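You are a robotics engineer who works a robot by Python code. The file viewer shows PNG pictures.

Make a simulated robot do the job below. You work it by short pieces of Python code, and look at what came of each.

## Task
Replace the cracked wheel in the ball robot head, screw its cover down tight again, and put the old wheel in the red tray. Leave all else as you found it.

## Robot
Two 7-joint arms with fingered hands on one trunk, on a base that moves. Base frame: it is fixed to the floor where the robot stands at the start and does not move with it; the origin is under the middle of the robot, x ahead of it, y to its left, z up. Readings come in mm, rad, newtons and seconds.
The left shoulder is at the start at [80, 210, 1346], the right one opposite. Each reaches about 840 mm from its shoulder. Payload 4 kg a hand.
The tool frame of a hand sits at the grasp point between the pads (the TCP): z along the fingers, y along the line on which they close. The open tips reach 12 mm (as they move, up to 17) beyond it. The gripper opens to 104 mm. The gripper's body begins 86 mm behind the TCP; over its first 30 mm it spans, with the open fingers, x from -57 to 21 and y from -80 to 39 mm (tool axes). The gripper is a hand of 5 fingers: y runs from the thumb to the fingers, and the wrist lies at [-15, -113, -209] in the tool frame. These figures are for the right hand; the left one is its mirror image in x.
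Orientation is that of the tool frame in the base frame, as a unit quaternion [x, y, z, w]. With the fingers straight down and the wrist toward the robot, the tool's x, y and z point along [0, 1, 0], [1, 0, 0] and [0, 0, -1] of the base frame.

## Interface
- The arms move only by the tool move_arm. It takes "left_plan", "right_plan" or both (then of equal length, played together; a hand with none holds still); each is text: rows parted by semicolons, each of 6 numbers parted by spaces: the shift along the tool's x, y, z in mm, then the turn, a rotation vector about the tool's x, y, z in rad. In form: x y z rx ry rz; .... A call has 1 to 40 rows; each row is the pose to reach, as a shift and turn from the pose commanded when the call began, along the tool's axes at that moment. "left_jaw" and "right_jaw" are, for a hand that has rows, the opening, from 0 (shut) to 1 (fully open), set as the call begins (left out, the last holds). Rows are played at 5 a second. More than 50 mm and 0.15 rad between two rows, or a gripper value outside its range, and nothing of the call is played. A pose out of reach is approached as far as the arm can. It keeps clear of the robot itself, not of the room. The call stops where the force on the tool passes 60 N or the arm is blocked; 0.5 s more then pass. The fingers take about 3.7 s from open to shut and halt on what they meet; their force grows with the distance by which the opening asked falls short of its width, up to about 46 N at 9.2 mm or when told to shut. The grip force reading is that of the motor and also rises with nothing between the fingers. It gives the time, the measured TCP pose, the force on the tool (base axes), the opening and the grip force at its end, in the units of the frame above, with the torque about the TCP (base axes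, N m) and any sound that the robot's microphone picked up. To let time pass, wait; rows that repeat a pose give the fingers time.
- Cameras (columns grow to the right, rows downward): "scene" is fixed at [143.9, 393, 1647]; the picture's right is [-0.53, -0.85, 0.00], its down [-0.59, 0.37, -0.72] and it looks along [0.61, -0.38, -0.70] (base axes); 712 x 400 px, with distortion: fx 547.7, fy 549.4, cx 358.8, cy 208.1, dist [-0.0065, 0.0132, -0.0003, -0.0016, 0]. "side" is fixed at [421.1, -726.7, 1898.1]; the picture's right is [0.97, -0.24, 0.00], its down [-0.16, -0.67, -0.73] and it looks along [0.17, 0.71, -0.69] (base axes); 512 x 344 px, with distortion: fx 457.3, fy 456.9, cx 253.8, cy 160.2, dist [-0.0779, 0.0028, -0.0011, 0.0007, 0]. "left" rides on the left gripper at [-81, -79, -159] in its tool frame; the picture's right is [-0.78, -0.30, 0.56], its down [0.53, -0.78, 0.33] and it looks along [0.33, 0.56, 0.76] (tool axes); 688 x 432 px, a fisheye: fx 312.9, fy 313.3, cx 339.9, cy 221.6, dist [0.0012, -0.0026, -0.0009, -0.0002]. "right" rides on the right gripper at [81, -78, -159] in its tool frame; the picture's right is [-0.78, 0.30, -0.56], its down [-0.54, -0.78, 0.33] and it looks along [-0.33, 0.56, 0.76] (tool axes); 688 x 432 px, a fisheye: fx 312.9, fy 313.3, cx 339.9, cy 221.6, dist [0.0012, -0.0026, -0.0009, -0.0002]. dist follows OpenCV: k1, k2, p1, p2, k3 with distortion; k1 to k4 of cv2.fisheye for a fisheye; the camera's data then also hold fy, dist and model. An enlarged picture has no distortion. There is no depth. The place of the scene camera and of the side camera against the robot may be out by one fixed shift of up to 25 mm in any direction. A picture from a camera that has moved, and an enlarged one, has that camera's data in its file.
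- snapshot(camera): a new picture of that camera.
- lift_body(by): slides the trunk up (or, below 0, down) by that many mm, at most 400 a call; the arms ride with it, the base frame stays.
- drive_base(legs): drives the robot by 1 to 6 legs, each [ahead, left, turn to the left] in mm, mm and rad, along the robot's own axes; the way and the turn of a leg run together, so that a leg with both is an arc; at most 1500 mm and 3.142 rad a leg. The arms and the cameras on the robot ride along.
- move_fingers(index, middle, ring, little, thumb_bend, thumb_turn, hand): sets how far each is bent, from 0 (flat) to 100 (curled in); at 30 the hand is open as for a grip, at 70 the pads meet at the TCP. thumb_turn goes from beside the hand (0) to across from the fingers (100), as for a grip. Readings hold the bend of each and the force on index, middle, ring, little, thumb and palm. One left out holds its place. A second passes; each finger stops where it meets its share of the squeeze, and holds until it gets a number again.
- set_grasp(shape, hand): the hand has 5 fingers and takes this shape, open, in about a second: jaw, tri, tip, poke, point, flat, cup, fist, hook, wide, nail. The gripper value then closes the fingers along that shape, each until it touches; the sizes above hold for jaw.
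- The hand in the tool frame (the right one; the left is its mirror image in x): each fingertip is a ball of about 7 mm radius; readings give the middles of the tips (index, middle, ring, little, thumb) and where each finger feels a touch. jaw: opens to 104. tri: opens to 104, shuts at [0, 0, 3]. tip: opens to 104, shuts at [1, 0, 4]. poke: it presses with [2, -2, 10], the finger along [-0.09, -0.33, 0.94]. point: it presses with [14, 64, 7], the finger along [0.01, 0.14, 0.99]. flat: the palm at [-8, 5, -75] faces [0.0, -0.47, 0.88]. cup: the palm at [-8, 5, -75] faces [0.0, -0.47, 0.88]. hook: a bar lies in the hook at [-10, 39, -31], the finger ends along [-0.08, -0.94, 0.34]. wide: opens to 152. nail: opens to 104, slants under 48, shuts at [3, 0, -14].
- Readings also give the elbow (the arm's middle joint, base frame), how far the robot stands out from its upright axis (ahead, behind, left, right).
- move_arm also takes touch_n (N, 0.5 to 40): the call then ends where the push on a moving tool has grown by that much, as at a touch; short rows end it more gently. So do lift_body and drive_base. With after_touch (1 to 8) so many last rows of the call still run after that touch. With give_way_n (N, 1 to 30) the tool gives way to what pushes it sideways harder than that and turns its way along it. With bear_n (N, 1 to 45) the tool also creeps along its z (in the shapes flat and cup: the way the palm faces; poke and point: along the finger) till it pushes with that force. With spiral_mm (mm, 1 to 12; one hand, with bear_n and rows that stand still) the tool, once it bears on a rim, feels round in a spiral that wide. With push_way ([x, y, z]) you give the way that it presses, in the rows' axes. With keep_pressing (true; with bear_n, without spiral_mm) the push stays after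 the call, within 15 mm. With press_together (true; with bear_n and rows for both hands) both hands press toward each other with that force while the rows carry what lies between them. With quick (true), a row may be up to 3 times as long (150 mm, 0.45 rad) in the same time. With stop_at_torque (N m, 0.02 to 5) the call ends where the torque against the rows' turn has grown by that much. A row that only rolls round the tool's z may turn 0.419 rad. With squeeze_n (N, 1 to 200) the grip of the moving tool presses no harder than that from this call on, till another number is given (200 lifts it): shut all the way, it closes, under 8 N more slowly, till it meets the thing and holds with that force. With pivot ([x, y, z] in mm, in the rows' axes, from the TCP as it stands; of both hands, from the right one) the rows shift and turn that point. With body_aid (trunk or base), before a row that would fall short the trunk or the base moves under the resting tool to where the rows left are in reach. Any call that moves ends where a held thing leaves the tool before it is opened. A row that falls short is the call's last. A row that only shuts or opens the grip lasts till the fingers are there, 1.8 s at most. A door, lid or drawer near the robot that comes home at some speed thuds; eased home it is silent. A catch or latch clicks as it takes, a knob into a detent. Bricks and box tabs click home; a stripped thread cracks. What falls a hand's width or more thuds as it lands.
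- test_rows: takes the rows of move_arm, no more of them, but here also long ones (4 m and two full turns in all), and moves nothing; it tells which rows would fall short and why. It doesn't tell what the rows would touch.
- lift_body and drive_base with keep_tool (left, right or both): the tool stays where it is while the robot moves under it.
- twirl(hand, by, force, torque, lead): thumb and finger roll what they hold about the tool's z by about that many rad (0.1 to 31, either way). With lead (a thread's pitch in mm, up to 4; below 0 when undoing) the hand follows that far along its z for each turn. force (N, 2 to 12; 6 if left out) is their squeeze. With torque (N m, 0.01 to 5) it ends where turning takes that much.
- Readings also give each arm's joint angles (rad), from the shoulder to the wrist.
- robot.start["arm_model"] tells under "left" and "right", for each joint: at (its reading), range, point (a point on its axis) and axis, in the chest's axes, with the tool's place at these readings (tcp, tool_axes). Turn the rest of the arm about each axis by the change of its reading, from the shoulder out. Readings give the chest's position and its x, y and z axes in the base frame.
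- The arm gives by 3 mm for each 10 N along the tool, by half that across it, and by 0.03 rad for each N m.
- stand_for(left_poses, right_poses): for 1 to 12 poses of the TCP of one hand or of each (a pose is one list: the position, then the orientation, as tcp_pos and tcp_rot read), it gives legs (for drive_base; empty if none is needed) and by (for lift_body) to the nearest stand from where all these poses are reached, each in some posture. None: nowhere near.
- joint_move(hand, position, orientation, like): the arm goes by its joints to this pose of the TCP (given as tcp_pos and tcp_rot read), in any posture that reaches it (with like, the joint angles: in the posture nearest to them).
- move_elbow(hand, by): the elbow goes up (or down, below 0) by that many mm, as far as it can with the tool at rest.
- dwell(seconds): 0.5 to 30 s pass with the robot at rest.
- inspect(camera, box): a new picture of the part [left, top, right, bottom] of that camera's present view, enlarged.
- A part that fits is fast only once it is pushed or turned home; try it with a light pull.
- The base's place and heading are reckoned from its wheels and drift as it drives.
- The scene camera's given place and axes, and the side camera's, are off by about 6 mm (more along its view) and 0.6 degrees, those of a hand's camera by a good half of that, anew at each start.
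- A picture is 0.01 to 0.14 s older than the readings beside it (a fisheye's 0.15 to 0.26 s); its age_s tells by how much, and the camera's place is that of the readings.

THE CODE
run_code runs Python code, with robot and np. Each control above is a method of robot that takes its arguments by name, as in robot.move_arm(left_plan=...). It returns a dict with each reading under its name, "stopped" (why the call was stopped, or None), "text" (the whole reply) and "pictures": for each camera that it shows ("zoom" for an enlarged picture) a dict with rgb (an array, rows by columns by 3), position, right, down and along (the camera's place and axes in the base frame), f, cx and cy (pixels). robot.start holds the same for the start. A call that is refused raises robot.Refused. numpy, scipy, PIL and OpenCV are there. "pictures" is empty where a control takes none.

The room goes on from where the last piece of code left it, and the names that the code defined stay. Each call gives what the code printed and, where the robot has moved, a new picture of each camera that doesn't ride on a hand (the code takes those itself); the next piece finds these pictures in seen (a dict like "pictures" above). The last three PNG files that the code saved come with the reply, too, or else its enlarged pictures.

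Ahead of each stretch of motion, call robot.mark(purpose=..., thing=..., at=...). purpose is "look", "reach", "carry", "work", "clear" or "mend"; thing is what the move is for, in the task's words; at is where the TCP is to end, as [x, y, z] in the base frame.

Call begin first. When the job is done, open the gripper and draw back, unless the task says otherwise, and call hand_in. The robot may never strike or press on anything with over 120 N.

Request:
begin()

```text
The code runs in /workdir/runs/start0.
t: 0.0
left_tcp_pos: [426.7, 161.5, 1124.4]
left_tcp_rot: [0.707, 0.707, -0.001, 0.0]
left_force: [-0.2, 0.0, 1.0]
left_ft_torque: [-0.03, -0.02, 0.0]
left_gripper_width: 103.4
left_grasp_force: 0.0
left_shape: jaw
left_bend: [30.0, 30.0, 30.0, 30.0, 30.0, 97.0]
left_finger forces: [0.0, 0.1, 0.1, 0.0, 0.0, 0.0]
left_fingertips: [[-6.0, 58.3, 3.0], [10.2, 59.2, 3.5], [28.4, 60.8, 0.0], [43.2, 56.4, -19.1], [0.1, -58.7, 1.7]]
left_joint angles: [-0.087, 0.41, -0.063, 2.215, -0.073, -1.981, 0.101]
left_elbow: [179.7, 202.1, 1062.0]
right_tcp_pos: [538.9, -243.0, 1129.8]
right_tcp_rot: [0.707, 0.707, 0.0, -0.001]
right_force: [0.5, 0.6, 1.3]
right_ft_torque: [0.01, 0.01, 0.03]
right_gripper_width: 103.9
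right_grasp_force: 0.1
right_shape: jaw
right_bend: [30.0, 30.0, 30.0, 30.0, 30.0, 97.0]
right_finger forces: [0.1, 0.0, 0.0, 0.0, 0.0, 0.1]
right_fingertips: [[6.3, 58.5, 2.9], [-11.4, 58.7, 3.8], [-27.6, 58.8, 0.8], [-42.7, 56.5, -19.1], [0.2, -58.5, 2.3]]
right_joint angles: [0.216, 0.665, -0.098, 1.78, 0.136, -1.794, -0.044]
right_elbow: [241.9, -248.1, 1098.9]
trunk travel left (down, up): [-721.0, 119.0]
robot x, y, heading: [4.6, 1.9, -0.005]
stands out: [616.0, 270.0, 280.0, 306.0]
chest position: [3.0, -1.2, 1346.2]
chest axes: [[1.0, 0.0, -0.0024], [0.0, 1.0, 0.0002], [0.0024, -0.0002, 1.0]]
at 0 s; pictures: scene, side
```

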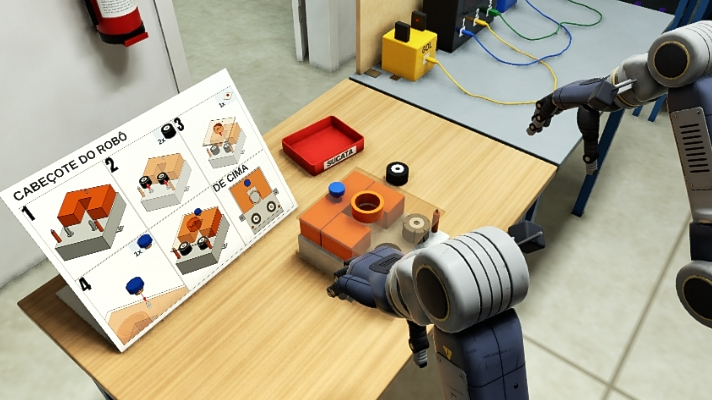

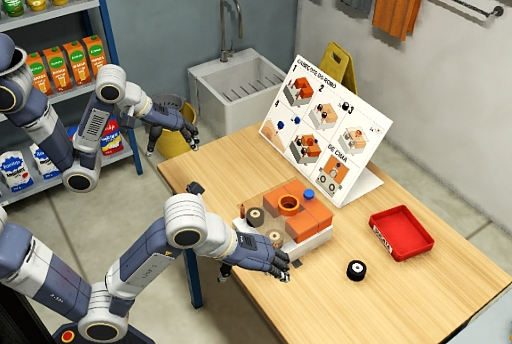

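```python
from PIL import Image
import os
def save(p,name,scale=1):
    im=Image.fromarray(np.asarray(p['rgb']).astype('uint8'))
    if scale!=1: im=im.resize((int(im.width*scale),int(im.height*scale)),Image.LANCZOS)
    im.save(name)
print(robot.start.keys())
print(robot.start['arm_model'])
for k,p in robot.start['pictures'].items():
    print(k,{a:b for a,b in p.items() if a!='rgb'})
z1=robot.inspect(camera='scene',box=[0,60,310,360]); 
z2=robot.inspect(camera='scene',box=[280,150,460,290]); 
z3=robot.inspect(camera='side',box=[225,170,345,270]); 
for i,z in enumerate([z1,z2,z3]):
    p=z['pictures']['zoom']; print(p['rgb'].shape,{a:b for a,b in p.items() if a!='rgb'}); save(p,f'z{i}.png')
```

```text
dict_keys(['stopped', 'text', 't', 'left_tcp_pos', 'left_tcp_rot', 'left_force', 'left_ft_torque', 'left_gripper_width', 'left_grasp_force', 'left_shape', 'left_bend', 'left_finger forces', 'left_fingertips', 'left_joint angles', 'left_elbow', 'right_tcp_pos', 'right_tcp_rot', 'right_force', 'right_ft_torque', 'right_gripper_width', 'right_grasp_force', 'right_shape', 'right_bend', 'right_finger forces', 'right_fingertips', 'right_joint angles', 'right_elbow', 'trunk travel left (down, up)', 'robot x, y, heading', 'stands out', 'chest position', 'chest axes', 'pictures', 'arm_model'])
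{'left': {'at': [-0.08674, 0.40963, -0.06266, 2.21412, -0.07278, -1.98112, 0.1014], 'range': [[-1.8675, 1.8675], [-1.15192, 2.16421], [-2.56563, 2.56563], [0.03491, 2.56563], [-2.86234, 2.86234], [-2.00713, 2.00713], [-3.00197, 3.00197]], 'point': [[76.6, 210.4, 70.2], [76.7, 210.3, 0.2], [112.7, 207.2, -82.2], [178.4, 202.7, -282.6], [207.7, 196.1, -189.3], [306.7, 177.3, -11.9], [349.0, 177.2, -67.7]], 'axis': [[-0.0024, 0.0002, 1.0], [-0.0866, -0.9962, 0.0], [-0.3991, 0.0347, 0.9163], [-0.1437, -0.9893, -0.0251], [-0.4852, 0.0925, -0.8695], [-0.0806, -0.9949, -0.0609], [-0.6048, 0.0002, 0.7964]], 'slides': [False, False, False, False, False, False, False], 'tcp': [420.9, 162.2, -220.7], 'tool_axes': [[-0.0001, 1.0, -0.0003], [1.0, 0.0001, 0.0038], [0.0038, -0.0003, -1.0]]}, 'right': {'at': [0.21572, 0.66532, -0.09704, 1.78024, 0.13596, -1.7949, -0.04433], 'range': [[-1.8675, 1.8675], [-1.15192, 2.16421], [-2.56563, 2.56563], [0.03491, 2.56563], [-2.86234, 2.86234], [-2.00713, 2.00713], [-3.00197, 3.00197]], 'point': [[76.6, -209.6, 70.3], [76.7, -209.7, 0.3], [131.2, -221.6, -70.3], [242.5, -247.9, -247.6], [289.0, -249.2, -161.2], [419.8, -258.1, -4.9], [462.2, -258.1, -60.7]], 'axis': [[0.0024, -0.0002, -1.0], [-0.2141, -0.9768, -0.0003], [0.6049, -0.1323, -0.7852], [-0.1388, -0.9885, 0.0597], [0.6413, -0.0437, 0.7661], [-0.0351, -0.999, -0.0276], [0.6048, 0.0008, -0.7964]], 'slides': [False, False, False, False, False, False, False], 'tcp': [534.1, -242.9, -213.7], 'tool_axes': [[-0.0002, 1.0, 0.0008], [1.0, 0.0002, 0.0037], [0.0037, 0.0008, -1.0]]}}
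scene {'position': array([ 143.9,  393. , 1647. ]), 'right': array([-0.5313, -0.8472,  0.    ]), 'down': array([-0.5914,  0.3709, -0.716 ]), 'along': array([ 0.6066, -0.3804, -0.6981]), 'f': 547.7, 'cx': 358.8, 'cy': 208.1, 'fy': 549.4, 'dist': array([-0.0065,  0.0132, -0.0003, -0.0016,  0.    ]), 'model': 'radial', 'age_s': 0.025}
right {'position': array([ 461. , -161.1, 1288.7]), 'right': array([ 0.2961, -0.7762,  0.5567]), 'down': array([-0.7776, -0.5343, -0.3314]), 'along': array([ 0.5546, -0.3347, -0.7618]), 'f': 312.9, 'cx': 339.9, 'cy': 221.6, 'fy': 313.3, 'dist': array([ 0.0012, -0.0026, -0.0009, -0.0002]), 'model': 'fisheye', 'age_s': 0.235}
left {'position': array([ 348.5,   80.3, 1282. ]), 'right': array([-0.2962, -0.7753, -0.5577]), 'down': array([-0.7773,  0.535 , -0.3309]), 'along': array([ 0.5551,  0.3355, -0.7612]), 'f': 312.9, 'cx': 339.9, 'cy': 221.6, 'fy': 313.3, 'dist': array([ 0.0012, -0.0026, -0.0009, -0.0002]), 'model': 'fisheye', 'age_s': 0.193}
side {'position': array([ 421.1, -726.7, 1898.1]), 'right': array([ 0.9718, -0.2359,  0.    ]), 'down': array([-0.1621, -0.6678, -0.7265]), 'along': array([ 0.1714,  0.706 , -0.6872]), 'f': 457.3, 'cx': 253.8, 'cy': 160.2, 'fy': 456.9, 'dist': array([-0.0779,  0.0028, -0.0011,  0.0007,  0.    ]), 'model': 'radial', 'age_s': 0.026}
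(398, 712, 3) {'position': array([ 143.9,  393. , 1647. ]), 'right': array([-0.5313, -0.8472,  0.    ]), 'down': array([-0.5914,  0.3709, -0.716 ]), 'along': array([ 0.6066, -0.3804, -0.6981]), 'f': 728.2, 'cx': 498.1, 'cy': 196.2, 'age_s': 0.025}
(398, 712, 3) {'position': array([ 143.9,  393. , 1647. ]), 'right': array([-0.5313, -0.8472,  0.    ]), 'down': array([-0.5914,  0.3709, -0.716 ]), 'along': array([ 0.6066, -0.3804, -0.6981]), 'f': 1559.3, 'cx': 323.7, 'cy': 165.0, 'age_s': 0.025}
(346, 512, 3) {'position': array([ 421.1, -726.7, 1898.1]), 'right': array([ 0.9718, -0.2359,  0.    ]), 'down': array([-0.1621, -0.6678, -0.7265]), 'along': array([ 0.1714,  0.706 , -0.6872]), 'f': 1564.6, 'cx': 148.2, 'cy': -33.8, 'age_s': 0.026}
at 0 s; pictures: z0.png, z1.png, z2.png
```

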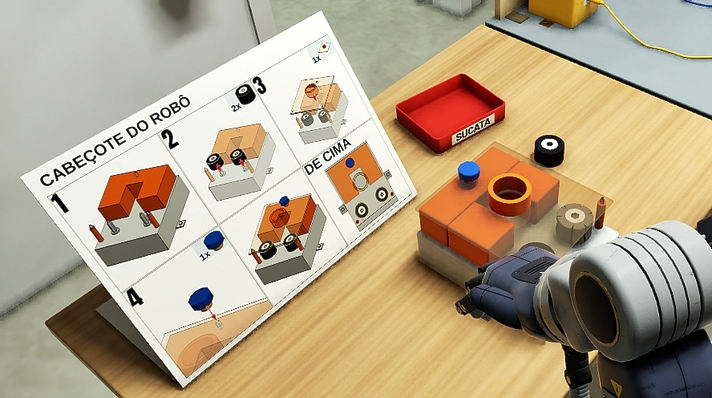

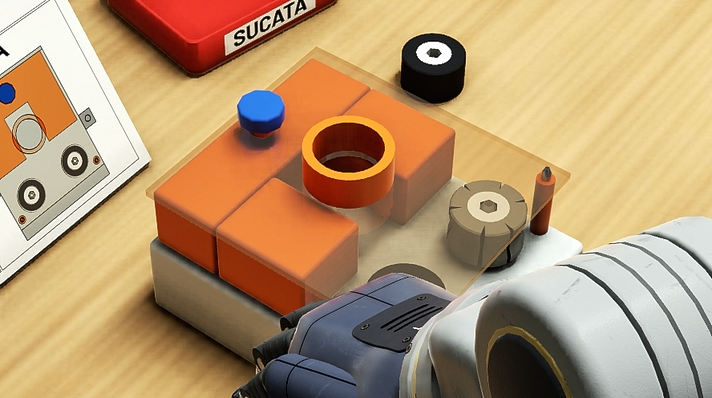

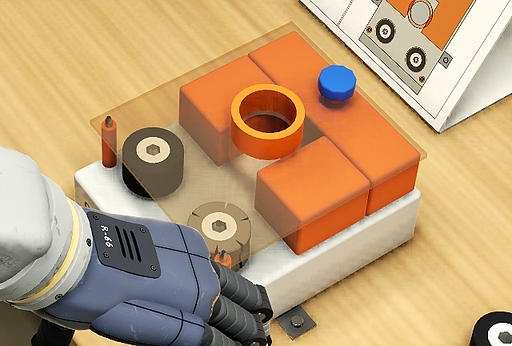

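```python
def zoom(cam,box,name,scale=1):
    z=robot.inspect(camera=cam,box=box); p=z['pictures']['zoom']; save(p,name,scale); return p
za=zoom('scene',[165,70,300,240],'z0.png',1.5)
zb=zoom('scene',[70,190,240,350],'z1.png',1.5)
zc=zoom('side',[255,50,385,210],'z2.png',2)
```

```text
at 0 s; pictures: z0.png, z1.png, z2.png
```

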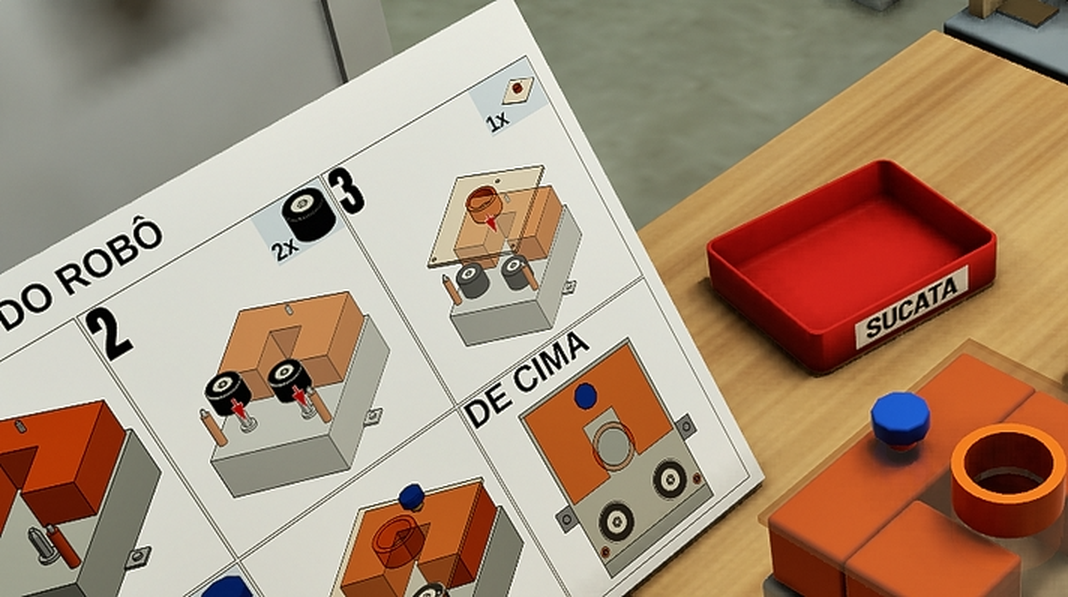

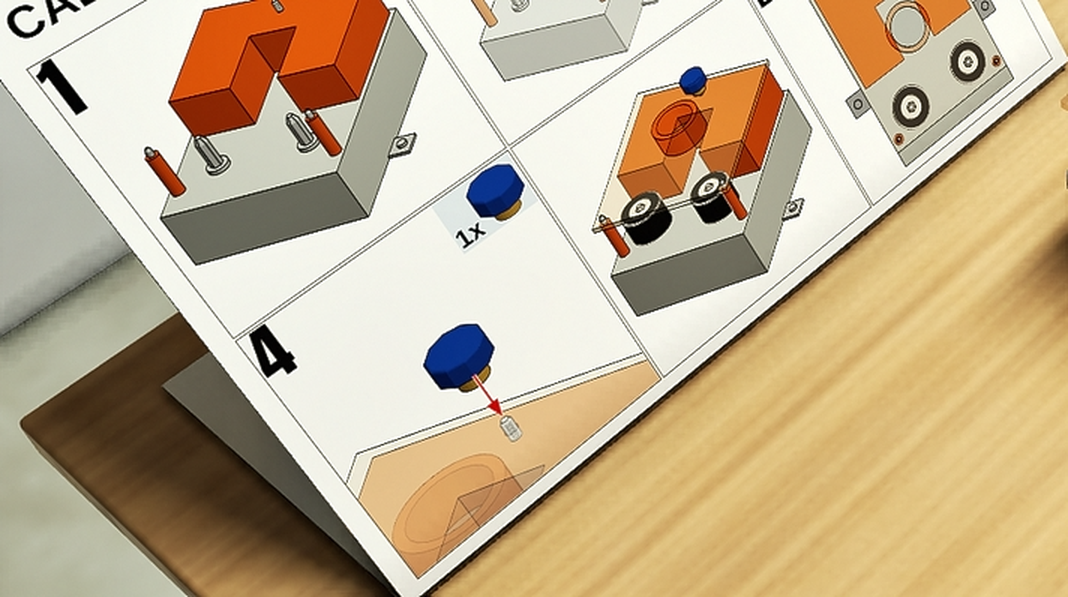

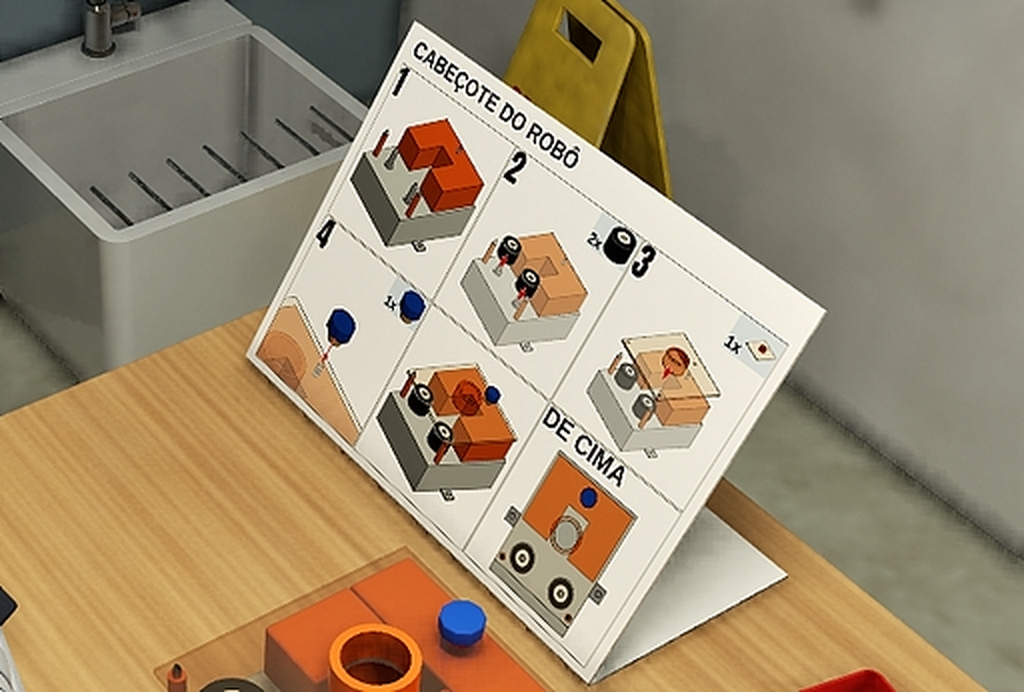

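```python
def snap(cam,name=None,scale=1.5):
    r=robot.snapshot(camera=cam); p=r['pictures'][cam]
    if name: save(p,name,scale)
    return p
L0=snap('left','l.png'); R0=snap('right','r.png')
```

```text
at 0 s; pictures: l.png, r.png
```

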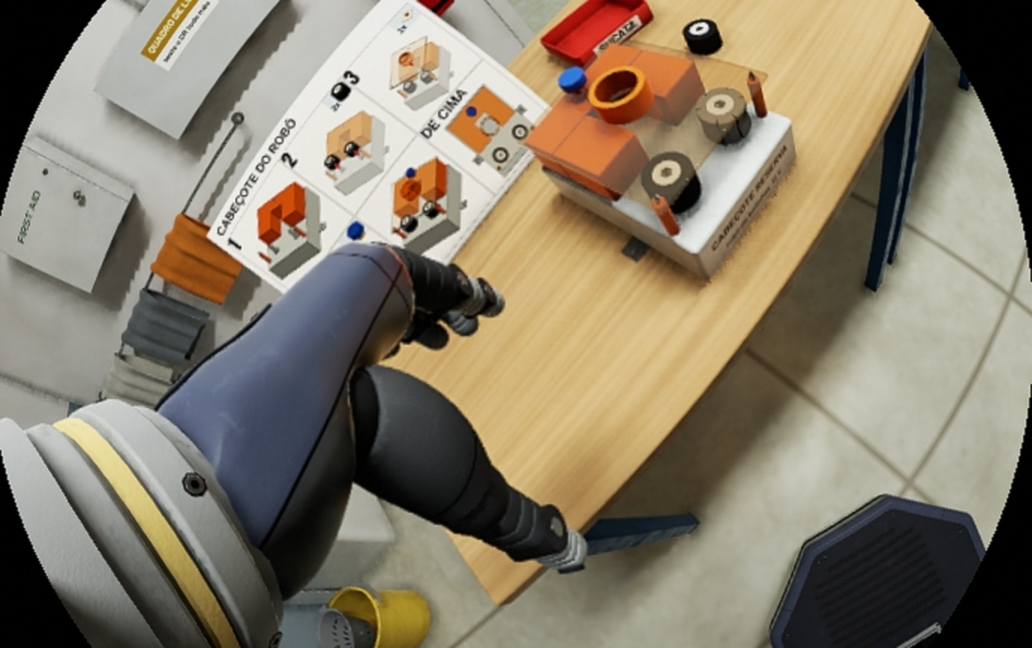

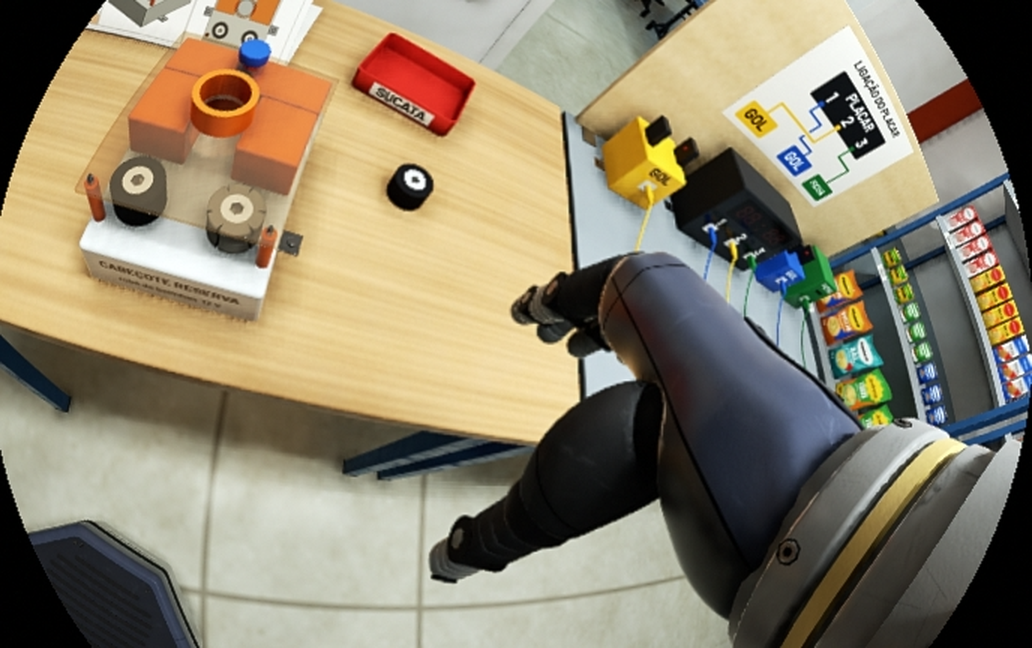

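```python
ZR=zoom('right',[40,15,240,220],'z0.png',2)
ZL=zoom('left',[340,15,540,195],'z1.png',2)
ZRw=zoom('right',[240,95,310,150],'z2.png',1.5)
for p in (ZR,ZL,ZRw): print(p['rgb'].shape,{a:b for a,b in p.items() if a!='rgb'})
```

```text
(688, 688, 3) {'position': array([ 461. , -161.1, 1288.7]), 'right': array([ 0.2961, -0.7762,  0.5567]), 'down': array([-0.7776, -0.5343, -0.3314]), 'along': array([ 0.5546, -0.3347, -0.7618]), 'f': 321.6, 'cx': 689.6, 'cy': 689.6, 'age_s': 0.235}
(688, 688, 3) {'position': array([ 348.5,   80.3, 1282. ]), 'right': array([-0.2962, -0.7753, -0.5577]), 'down': array([-0.7773,  0.535 , -0.3309]), 'along': array([ 0.5551,  0.3355, -0.7612]), 'f': 753.0, 'cx': -0.5, 'cy': 730.8, 'age_s': 0.193}
(688, 688, 3) {'position': array([ 461. , -161.1, 1288.7]), 'right': array([ 0.2961, -0.7762,  0.5567]), 'down': array([-0.7776, -0.5343, -0.3314]), 'along': array([ 0.5546, -0.3347, -0.7618]), 'f': 2566.5, 'cx': 918.9, 'cy': 1213.0, 'age_s': 0.235}
at 0 s; pictures: z0.png, z1.png, z2.png
```

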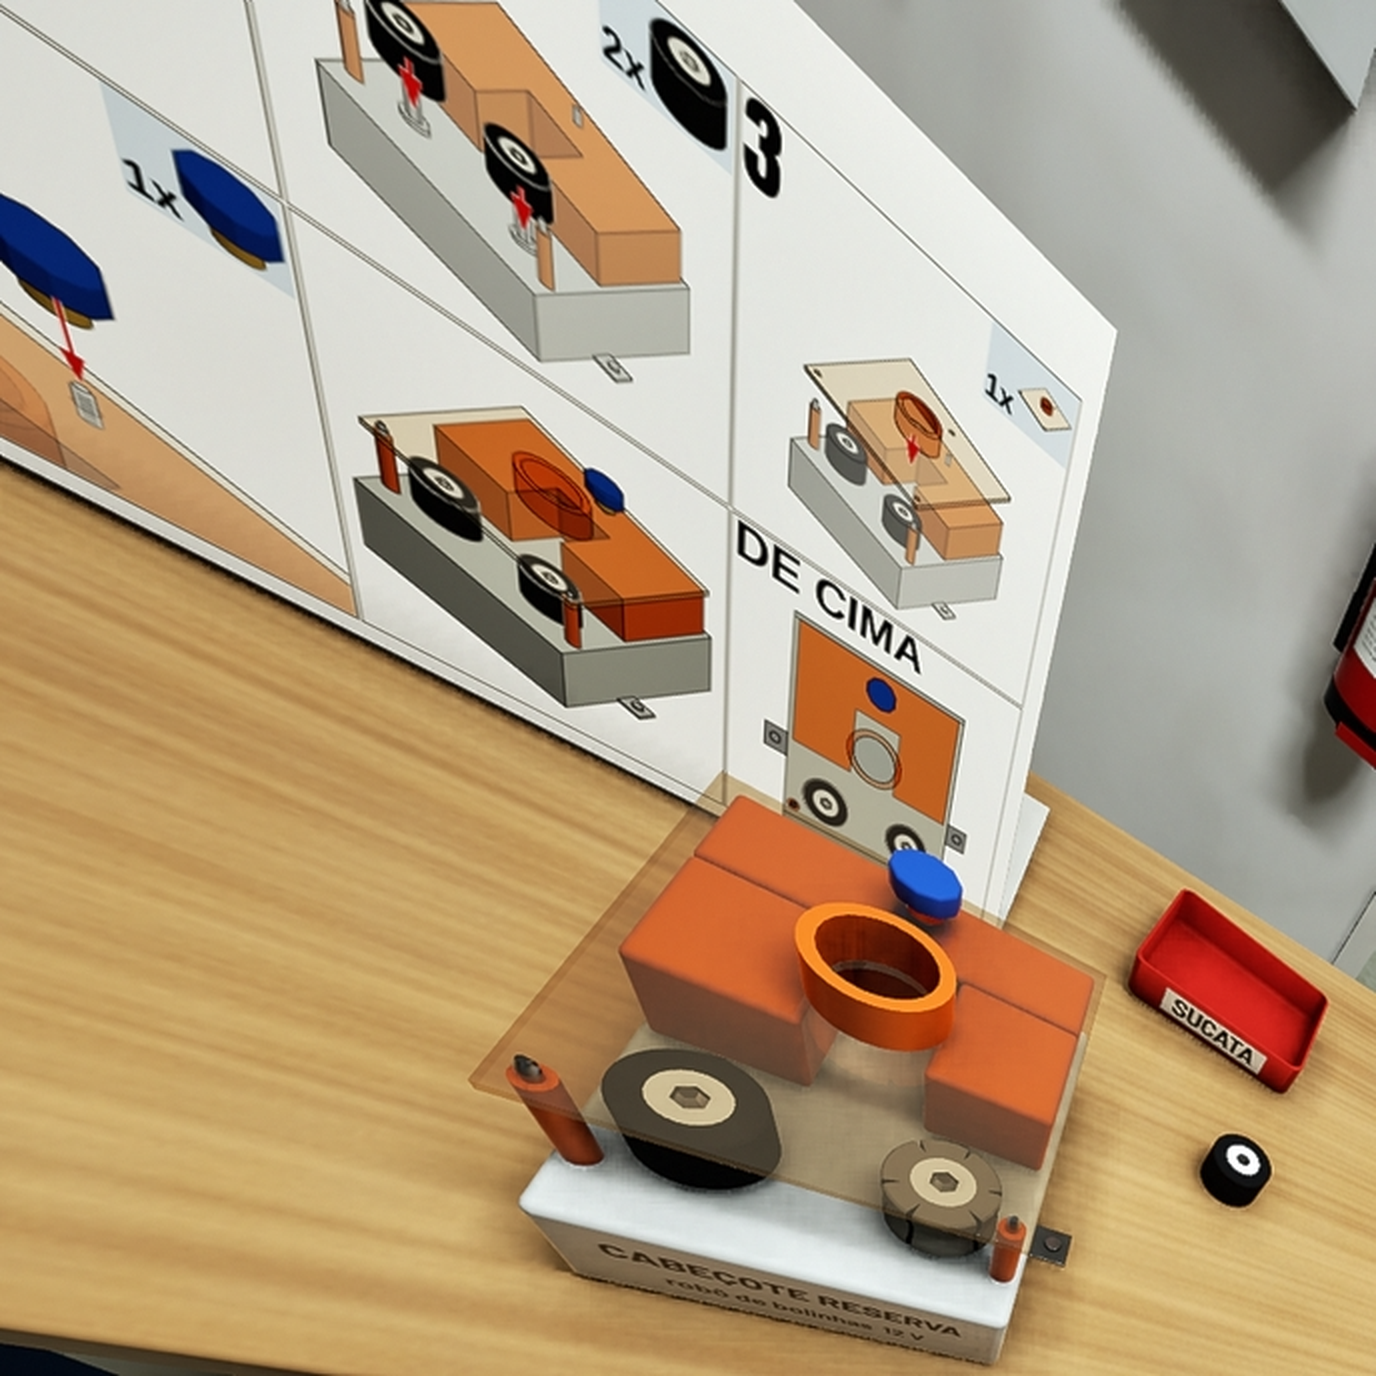

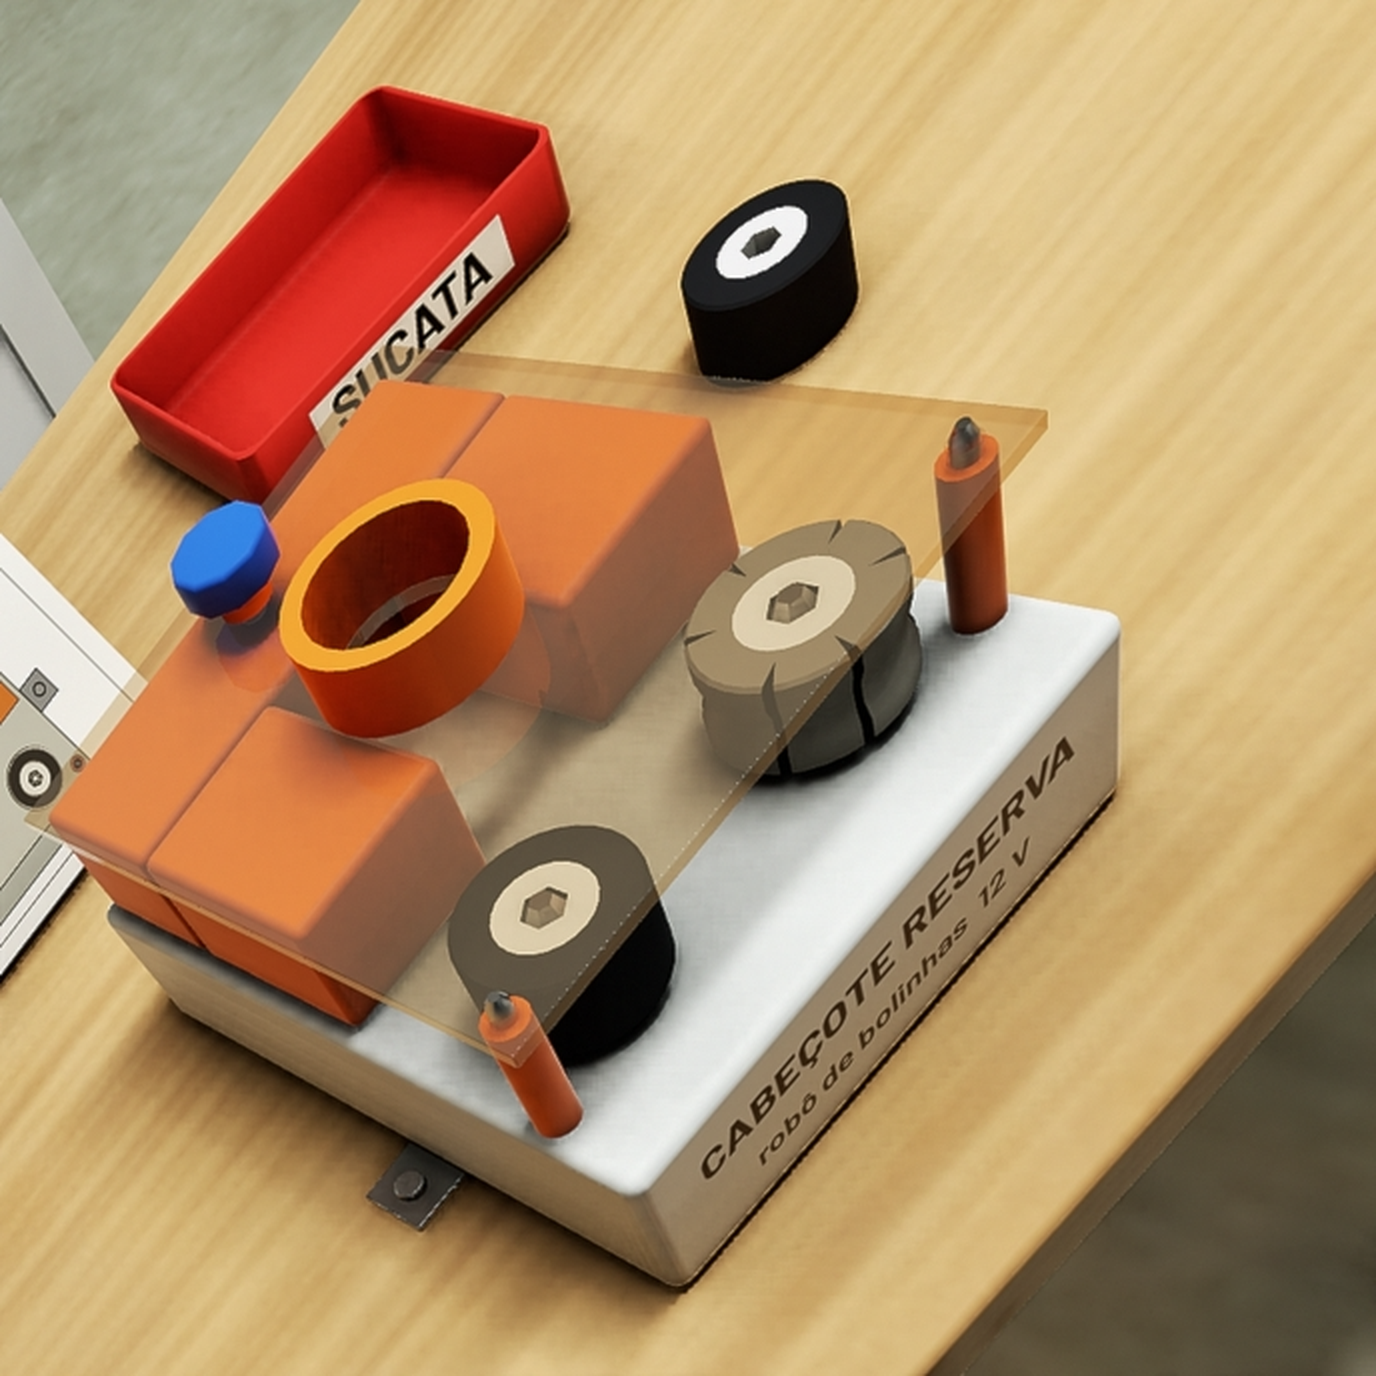

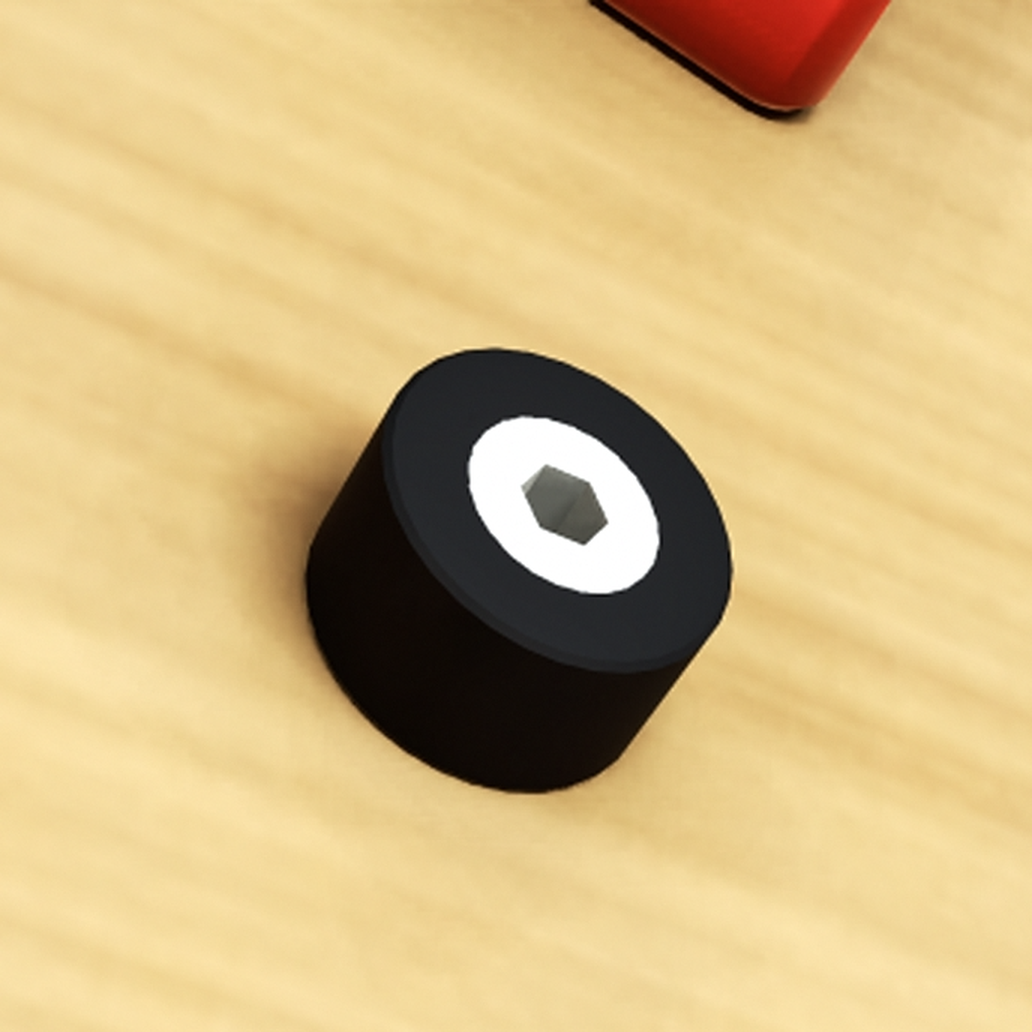

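```python
import cv2
from scipy.spatial.transform import Rotation as Rot
from scipy.optimize import least_squares
np.set_printoptions(precision=2,suppress=True,linewidth=160)
def camR(p): 
    M=np.stack([p['right'],p['down'],p['along']],1); u,s,vt=np.linalg.svd(M); return u@vt
def KK(p): return np.array([[p['f'],0,p['cx']],[0,p.get('fy',p['f']),p['cy']],[0,0,1.]])
def rayc(p,uv):
    uv=np.array(uv,float).reshape(1,1,2); m=p.get('model')
    if m=='fisheye': n=cv2.fisheye.undistortPoints(uv,KK(p),np.array(p['dist'],float)).ravel()
    elif m=='radial': n=cv2.undistortPoints(uv,KK(p),np.array(p['dist'],float)).ravel()
    else: n=(uv.ravel()-[p['cx'],p['cy']])/p['f']
    d=np.array([n[0],n[1],1.]); return d/np.linalg.norm(d)
def ray(p,uv): return np.array(p['position'],float),camR(p)@rayc(p,uv)
def proj(p,X):
    X=np.array(X,float); Xc=(X.reshape(-1,3)-p['position'])@camR(p); m=p.get('model')
    if m=='fisheye': uv=cv2.fisheye.projectPoints(Xc.reshape(-1,1,3),np.zeros(3),np.zeros(3),KK(p),np.array(p['dist'],float))[0].reshape(-1,2)
    elif m=='radial': uv=cv2.projectPoints(Xc,np.zeros(3),np.zeros(3),KK(p),np.array(p['dist'],float))[0].reshape(-1,2)
    else: uv=Xc[:,:2]/Xc[:,2:]*p['f']+[p['cx'],p['cy']]
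    return uv[0] if X.ndim==1 else uv
def tri(obs):
    A=np.zeros((3,3));b=np.zeros(3);rs=[ray(p,uv) for p,uv in obs]
    for o,d in rs:
        M=np.eye(3)-np.outer(d,d);A+=M;b+=M@o
    X=np.linalg.solve(A,b)
    return X,np.array([np.linalg.norm(np.cross(X-o,d)) for o,d in rs])
def onz(p,uv,z):
    o,d=ray(p,uv); return o+d*(z-o[2])/d[2]
SC=z2['pictures']['zoom']; SD=z3['pictures']['zoom']
h=lambda u,v,s=2:((u+.5)/s-.5,(v+.5)/s-.5)
pts={
'nut':[(ZR,h(925,878)),(ZL,h(219,549)),(SC,(261,103)),(SD,(337,78))],
'old':[(ZR,h(944,1182)),(ZL,h(793,602)),(SC,(488,206)),(SD,(220,226))],
'good':[(ZR,h(689,1097)),(ZL,h(545,908)),(SD,(153,150))],
'new':[(ZR,h(1243,1160)),(ZL,h(762,243)),(SC,(434,53))],
'ring':[(ZR,h(875,956)),(ZL,h(388,574)),(SC,(348,147)),(SD,(268,110))],
'pinL':[(ZR,h(521,1057)),(ZL,h(496,994)),(SD,(108,117))],
'pinR':[(ZR,h(1015,1218)),(ZL,h(965,420)),(SC,(548,168))],
'covFL':[(ZR,h(469,1080)),(ZL,h(514,1058)),(SD,(89,122))],
'covFR':[(ZL,h(1048,410)),(SC,(571,173))],
'covBL':[(ZR,h(724,770)),(ZL,h(24,815)),(SC,(146,191)),(SD,(291,21))],
'covBR':[(ZR,h(1107,972)),(SC,(317,46)),(SD,(427,152))],
'tabR':[(ZR,h(1053,1243)),(SD,(297,321))],
'baseFR':[(ZR,h(994,1362)),(ZL,h(1116,793))],
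'baseFL':[(ZR,h(574,1274)),(ZL,h(682,1288))],
'trayFL':[(ZR,h(1133,960)),(ZL,h(242,459))],
'trayFR':[(ZR,h(1295,1070)),(ZL,h(546,126))],
'trayBL':[(ZR,h(1185,891)),(ZL,h(112,383))],
'trayBR':[(ZR,h(1327,1000)),(ZL,h(376,88))],
}
P={}
for k,o in pts.items():
    P[k],e=tri(o); print(k,P[k],e, tri(o[:2])[0])
```

```text
nut [ 764.16   40.43 1004.43] [1.4  6.27 7.73 7.98] [ 759.83   36.75 1010.52]
old [646.08 -50.18 968.33] [1.82 7.26 8.84 7.55] [641.54 -53.1  977.63]
good [610.19  26.97 975.66] [0.99 4.56 5.09] [611.25  28.31 977.75]
new [ 853.03 -154.58  897.57] [4.12 7.14 5.53] [ 837.73 -153.68  911.43]
ring [ 700.24   17.48 1008.94] [0.93 7.46 8.17 7.15] [ 693.56   13.16 1018.3 ]
pinL [580.41  49.28 996.78] [0.88 4.2  4.96] [581.9   50.64 998.25]
pinR [642.32 -87.69 987.09] [4.04 7.23 6.74] [633.9  -89.74 997.77]
covFL [566.77  53.74 990.75] [1.23 4.72 5.75] [568.32  55.22 992.77]
covFR [ 660.32 -119.15  955.28] [5.69 5.69] [ 660.32 -119.15  955.28]
covBL [755.67 127.16 984.94] [1.3  7.36 6.91 8.69] [752.85 122.33 992.28]
covBR [815.38 -29.29 981.  ] [4.69 5.79 8.04] [825.78 -29.23 976.6 ]
tabR [693.81 -91.28 884.99] [3.23 3.23] [693.81 -91.28 884.99]
baseFR [ 611.83 -105.88  881.81] [1.65 1.65] [ 611.83 -105.88  881.81]
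baseFL [552.42  47.85 887.23] [2.62 2.62] [552.42  47.85 887.23]
trayFL [934.28  -4.92 916.05] [5.04 5.04] [934.28  -4.92 916.05]
trayFR [ 953.58 -145.96  920.41] [4.68 4.68] [ 953.58 -145.96  920.41]
trayBL [1052.3    10.86  912.8 ] [3.58 3.58] [1052.3    10.86  912.8 ]
trayBR [1075.16 -132.72  912.83] [3.43 3.43] [1075.16 -132.72  912.83]
at 0 s; pictures: none, as the robot has not moved
```

```python
S0=robot.start['pictures']['scene']; D0=robot.start['pictures']['side']
for uv in [(556,167),(350,78),(18,303),(382,395)]: print('scene',onz(S0,uv,885))
for uv in [(157,164),(275,343),(511,280),(260,123)]: print('side',onz(D0,uv,885))
for uv in [(575,447),(250,385),(2,323),(563,112)]: print('R',onz(R0,h(*uv,1.5),885))
for uv in [(500,603),(760,320),(925,50)]: print('L',onz(L0,h(*uv,1.5),885))
print('base',onz(R0,h(100,522,1.5),250),onz(L0,h(885,495,1.5),250))
def Rdown(yaw,tilt=0):
    # tool z down, tool y pointing along heading yaw (deg); tilt: fingers forward
    R0_=np.array([[0,1,0],[1,0,0],[0,0,-1.]]).T
    return Rot.from_euler('z',yaw,degrees=True).as_matrix()@Rot.from_euler('y',-tilt,degrees=True).as_matrix()@R0_
def pose(p,R): return [float(x) for x in p]+[float(x) for x in Rot.from_matrix(R).as_quat()]
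r=robot.stand_for(left_poses=[pose([760,37,1005],Rdown(-20))],right_poses=[pose([693,13,1008],Rdown(20)),pose([641,-53,968],Rdown(20)),pose([838,-154,900],Rdown(10)),pose([985,-80,905],Rdown(10))])
print(r['text'])
r=robot.stand_for(left_poses=[pose([760,37,1005],Rdown(-20))],right_poses=[pose([693,13,1008],Rdown(20)),pose([641,-53,968],Rdown(20)),pose([838,-154,900],Rdown(10))])
print(r['text'])
zoom('side',[0,0,260,344],'z0.png',2)
```

```text
scene [ 686.78 -451.13  885.  ]
scene [1232.61 -262.56  885.  ]
scene [917.58 587.23 885.  ]
scene [453.39 158.25 885.  ]
side [367.76 370.02 885.  ]
side [ 577.04 -289.39  885.  ]
side [1213.28 -282.07  885.  ]
side [740.12 494.74 885.  ]
R [ 673.19 -466.13  885.  ]
R [ 557.01 -132.61  885.  ]
R [465.24  98.19 885.  ]
R [1220.44 -282.16  885.  ]
L [372.48 369.62 885.  ]
L [496.87  29.81 885.  ]
L [ 633.28 -357.91  885.  ]
base [275.38  59.24 250.  ] [257.42 -94.03 250.  ]
legs: [[375.0, 0.0, 0.0]]
by: 0.0
legs: [[225.0, 0.0, 0.0]]
by: 0.0
at 0 s; pictures: scene, side, z0.png
```

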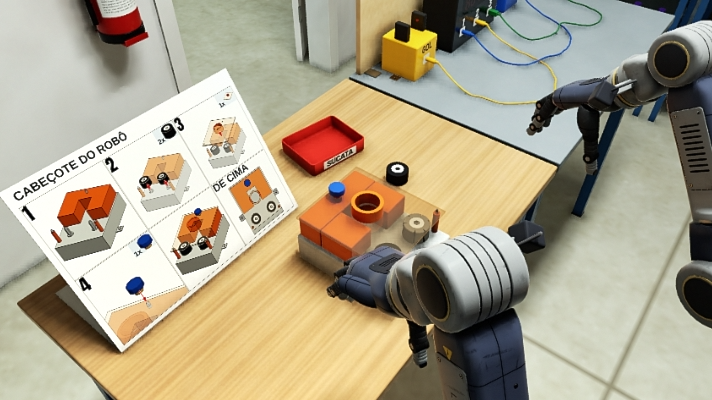

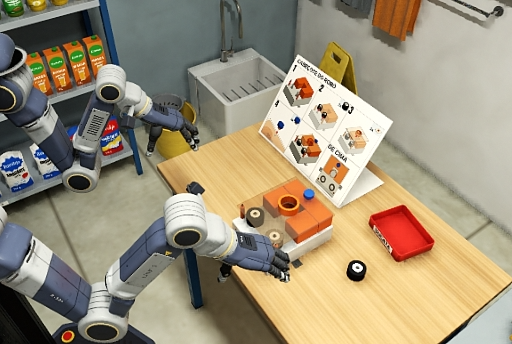

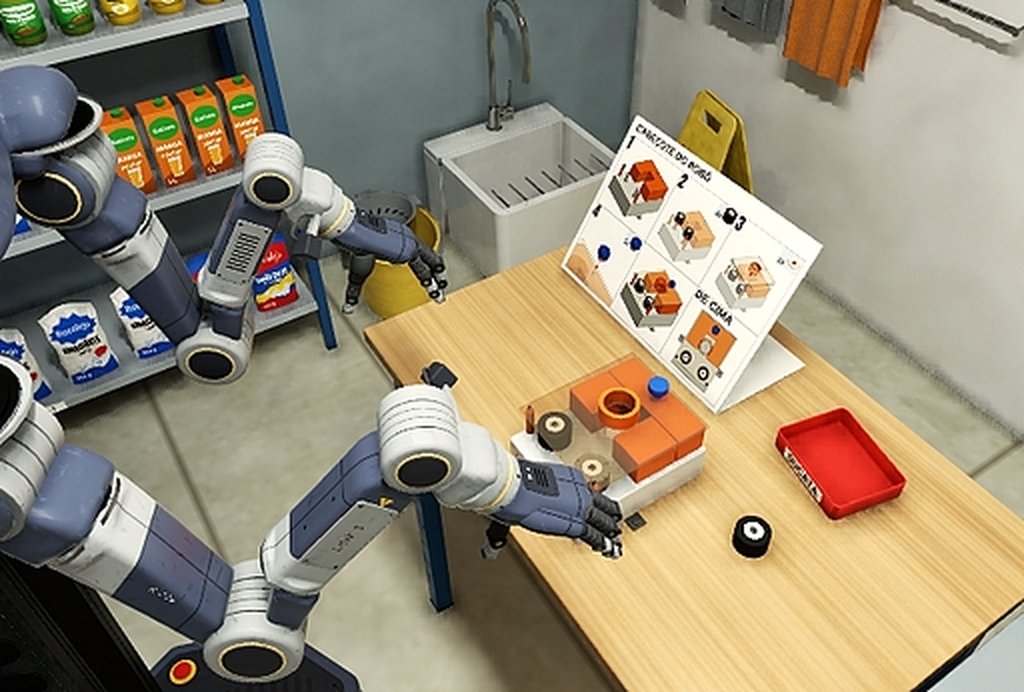

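```python
for n,a,b in [('BL',(122,352),(259,132)),('BR',(299,207),(339,207)),('TR',(225,69),(391,122)),('TL',(0,192),(298,55))]:
    print(n,tri([(S0,a),(D0,b)]))
def zoomat(cam,X,rad,full=None):
    if full is None: full=snap(cam)
    X=np.array(X,float); d=X-full['position']; d/=np.linalg.norm(d)
    a=np.cross(d,[0,0,1.]);a/=np.linalg.norm(a);b=np.cross(d,a)
    t=np.linspace(0,2*np.pi,16); uv=proj(full,X+rad*(np.outer(np.cos(t),a)+np.outer(np.sin(t),b)))
    H,W=full['rgb'].shape[:2]
    box=[int(max(0,uv[:,0].min())),int(max(0,uv[:,1].min())),int(min(W,uv[:,0].max()+1)),int(min(H,uv[:,1].max()+1))]
    r=robot.inspect(camera=cam,box=box); p=r['pictures']['zoom']; p['cam']=cam
    return p
def remap(p,Xs):
    sh=Xs.shape[:2]; uv=proj(p,Xs.reshape(-1,3)).reshape(sh+(2,)).astype('float32')
    return cv2.remap(np.asarray(p['rgb']).astype('uint8'),uv[...,0],uv[...,1],cv2.INTER_CUBIC)
def virt(p,X,rad,N=600):
    X=np.array(X,float); d=X-p['position']; D=np.linalg.norm(d); d/=D
    a=np.cross(d,[0,0,1.]);a/=np.linalg.norm(a);b=np.cross(d,a)
    f=D*(N/2)/rad; c=(N-1)/2; g=(np.arange(N)-c)/f*D
    Xs=X+g[None,:,None]*a+g[:,None,None]*b
    return dict(rgb=remap(p,Xs),position=np.array(p['position']),right=a,down=b,along=d,f=f,cx=c,cy=c,src=p)
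def ortho(p,X,rad,N=600):
    # up = +x, left = +y
    X=np.array(X,float); c=(N-1)/2; g=(np.arange(N)-c)*rad/(N/2)
    Xs=X+g[None,:,None]*np.array([0,-1.,0])+g[:,None,None]*np.array([-1.,0,0])
    return remap(p,Xs)
def tile(ims,name,cols=None):
    ims=[i['rgb'] if isinstance(i,dict) else i for i in ims]; cols=cols or len(ims)
    while len(ims)%cols: ims.append(np.zeros_like(ims[0]))
    Image.fromarray(np.vstack([np.hstack(ims[i:i+cols]) for i in range(0,len(ims),cols)])).save(name)
P={k:tri(o[:2])[0] for k,o in pts.items()}
A={}
for k,rad in [('nut',25),('old',35),('new',35),('good',35),('ring',40),('pinL',15),('pinR',15)]:
    for c in ['left','right','scene','side']:
        A[k,c]=zoomat(c,P[k],rad*(1.2 if c in('left','right') else 1.8))
tile([virt(A['nut',c],P['nut']-[0,0,8],30) for c in ['left','right','scene','side']],'z0.png',2)
tile([ortho(A[k,c],P[k],30) for k in ['old','new'] for c in ['left','right']],'z1.png',2)
```

```text
BL (array([731.65, 463.12, 875.62]), array([4.62, 4.62]))
BR (array([876.61,  72.81, 875.06]), array([3.83, 3.83]))
TR (array([1014.51,  126.83, 1131.72]), array([6.69, 6.69]))
TL (array([ 871.9 ,  513.58, 1133.78]), array([4.69, 4.69]))
at 0 s; pictures: z0.png, z1.png
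```

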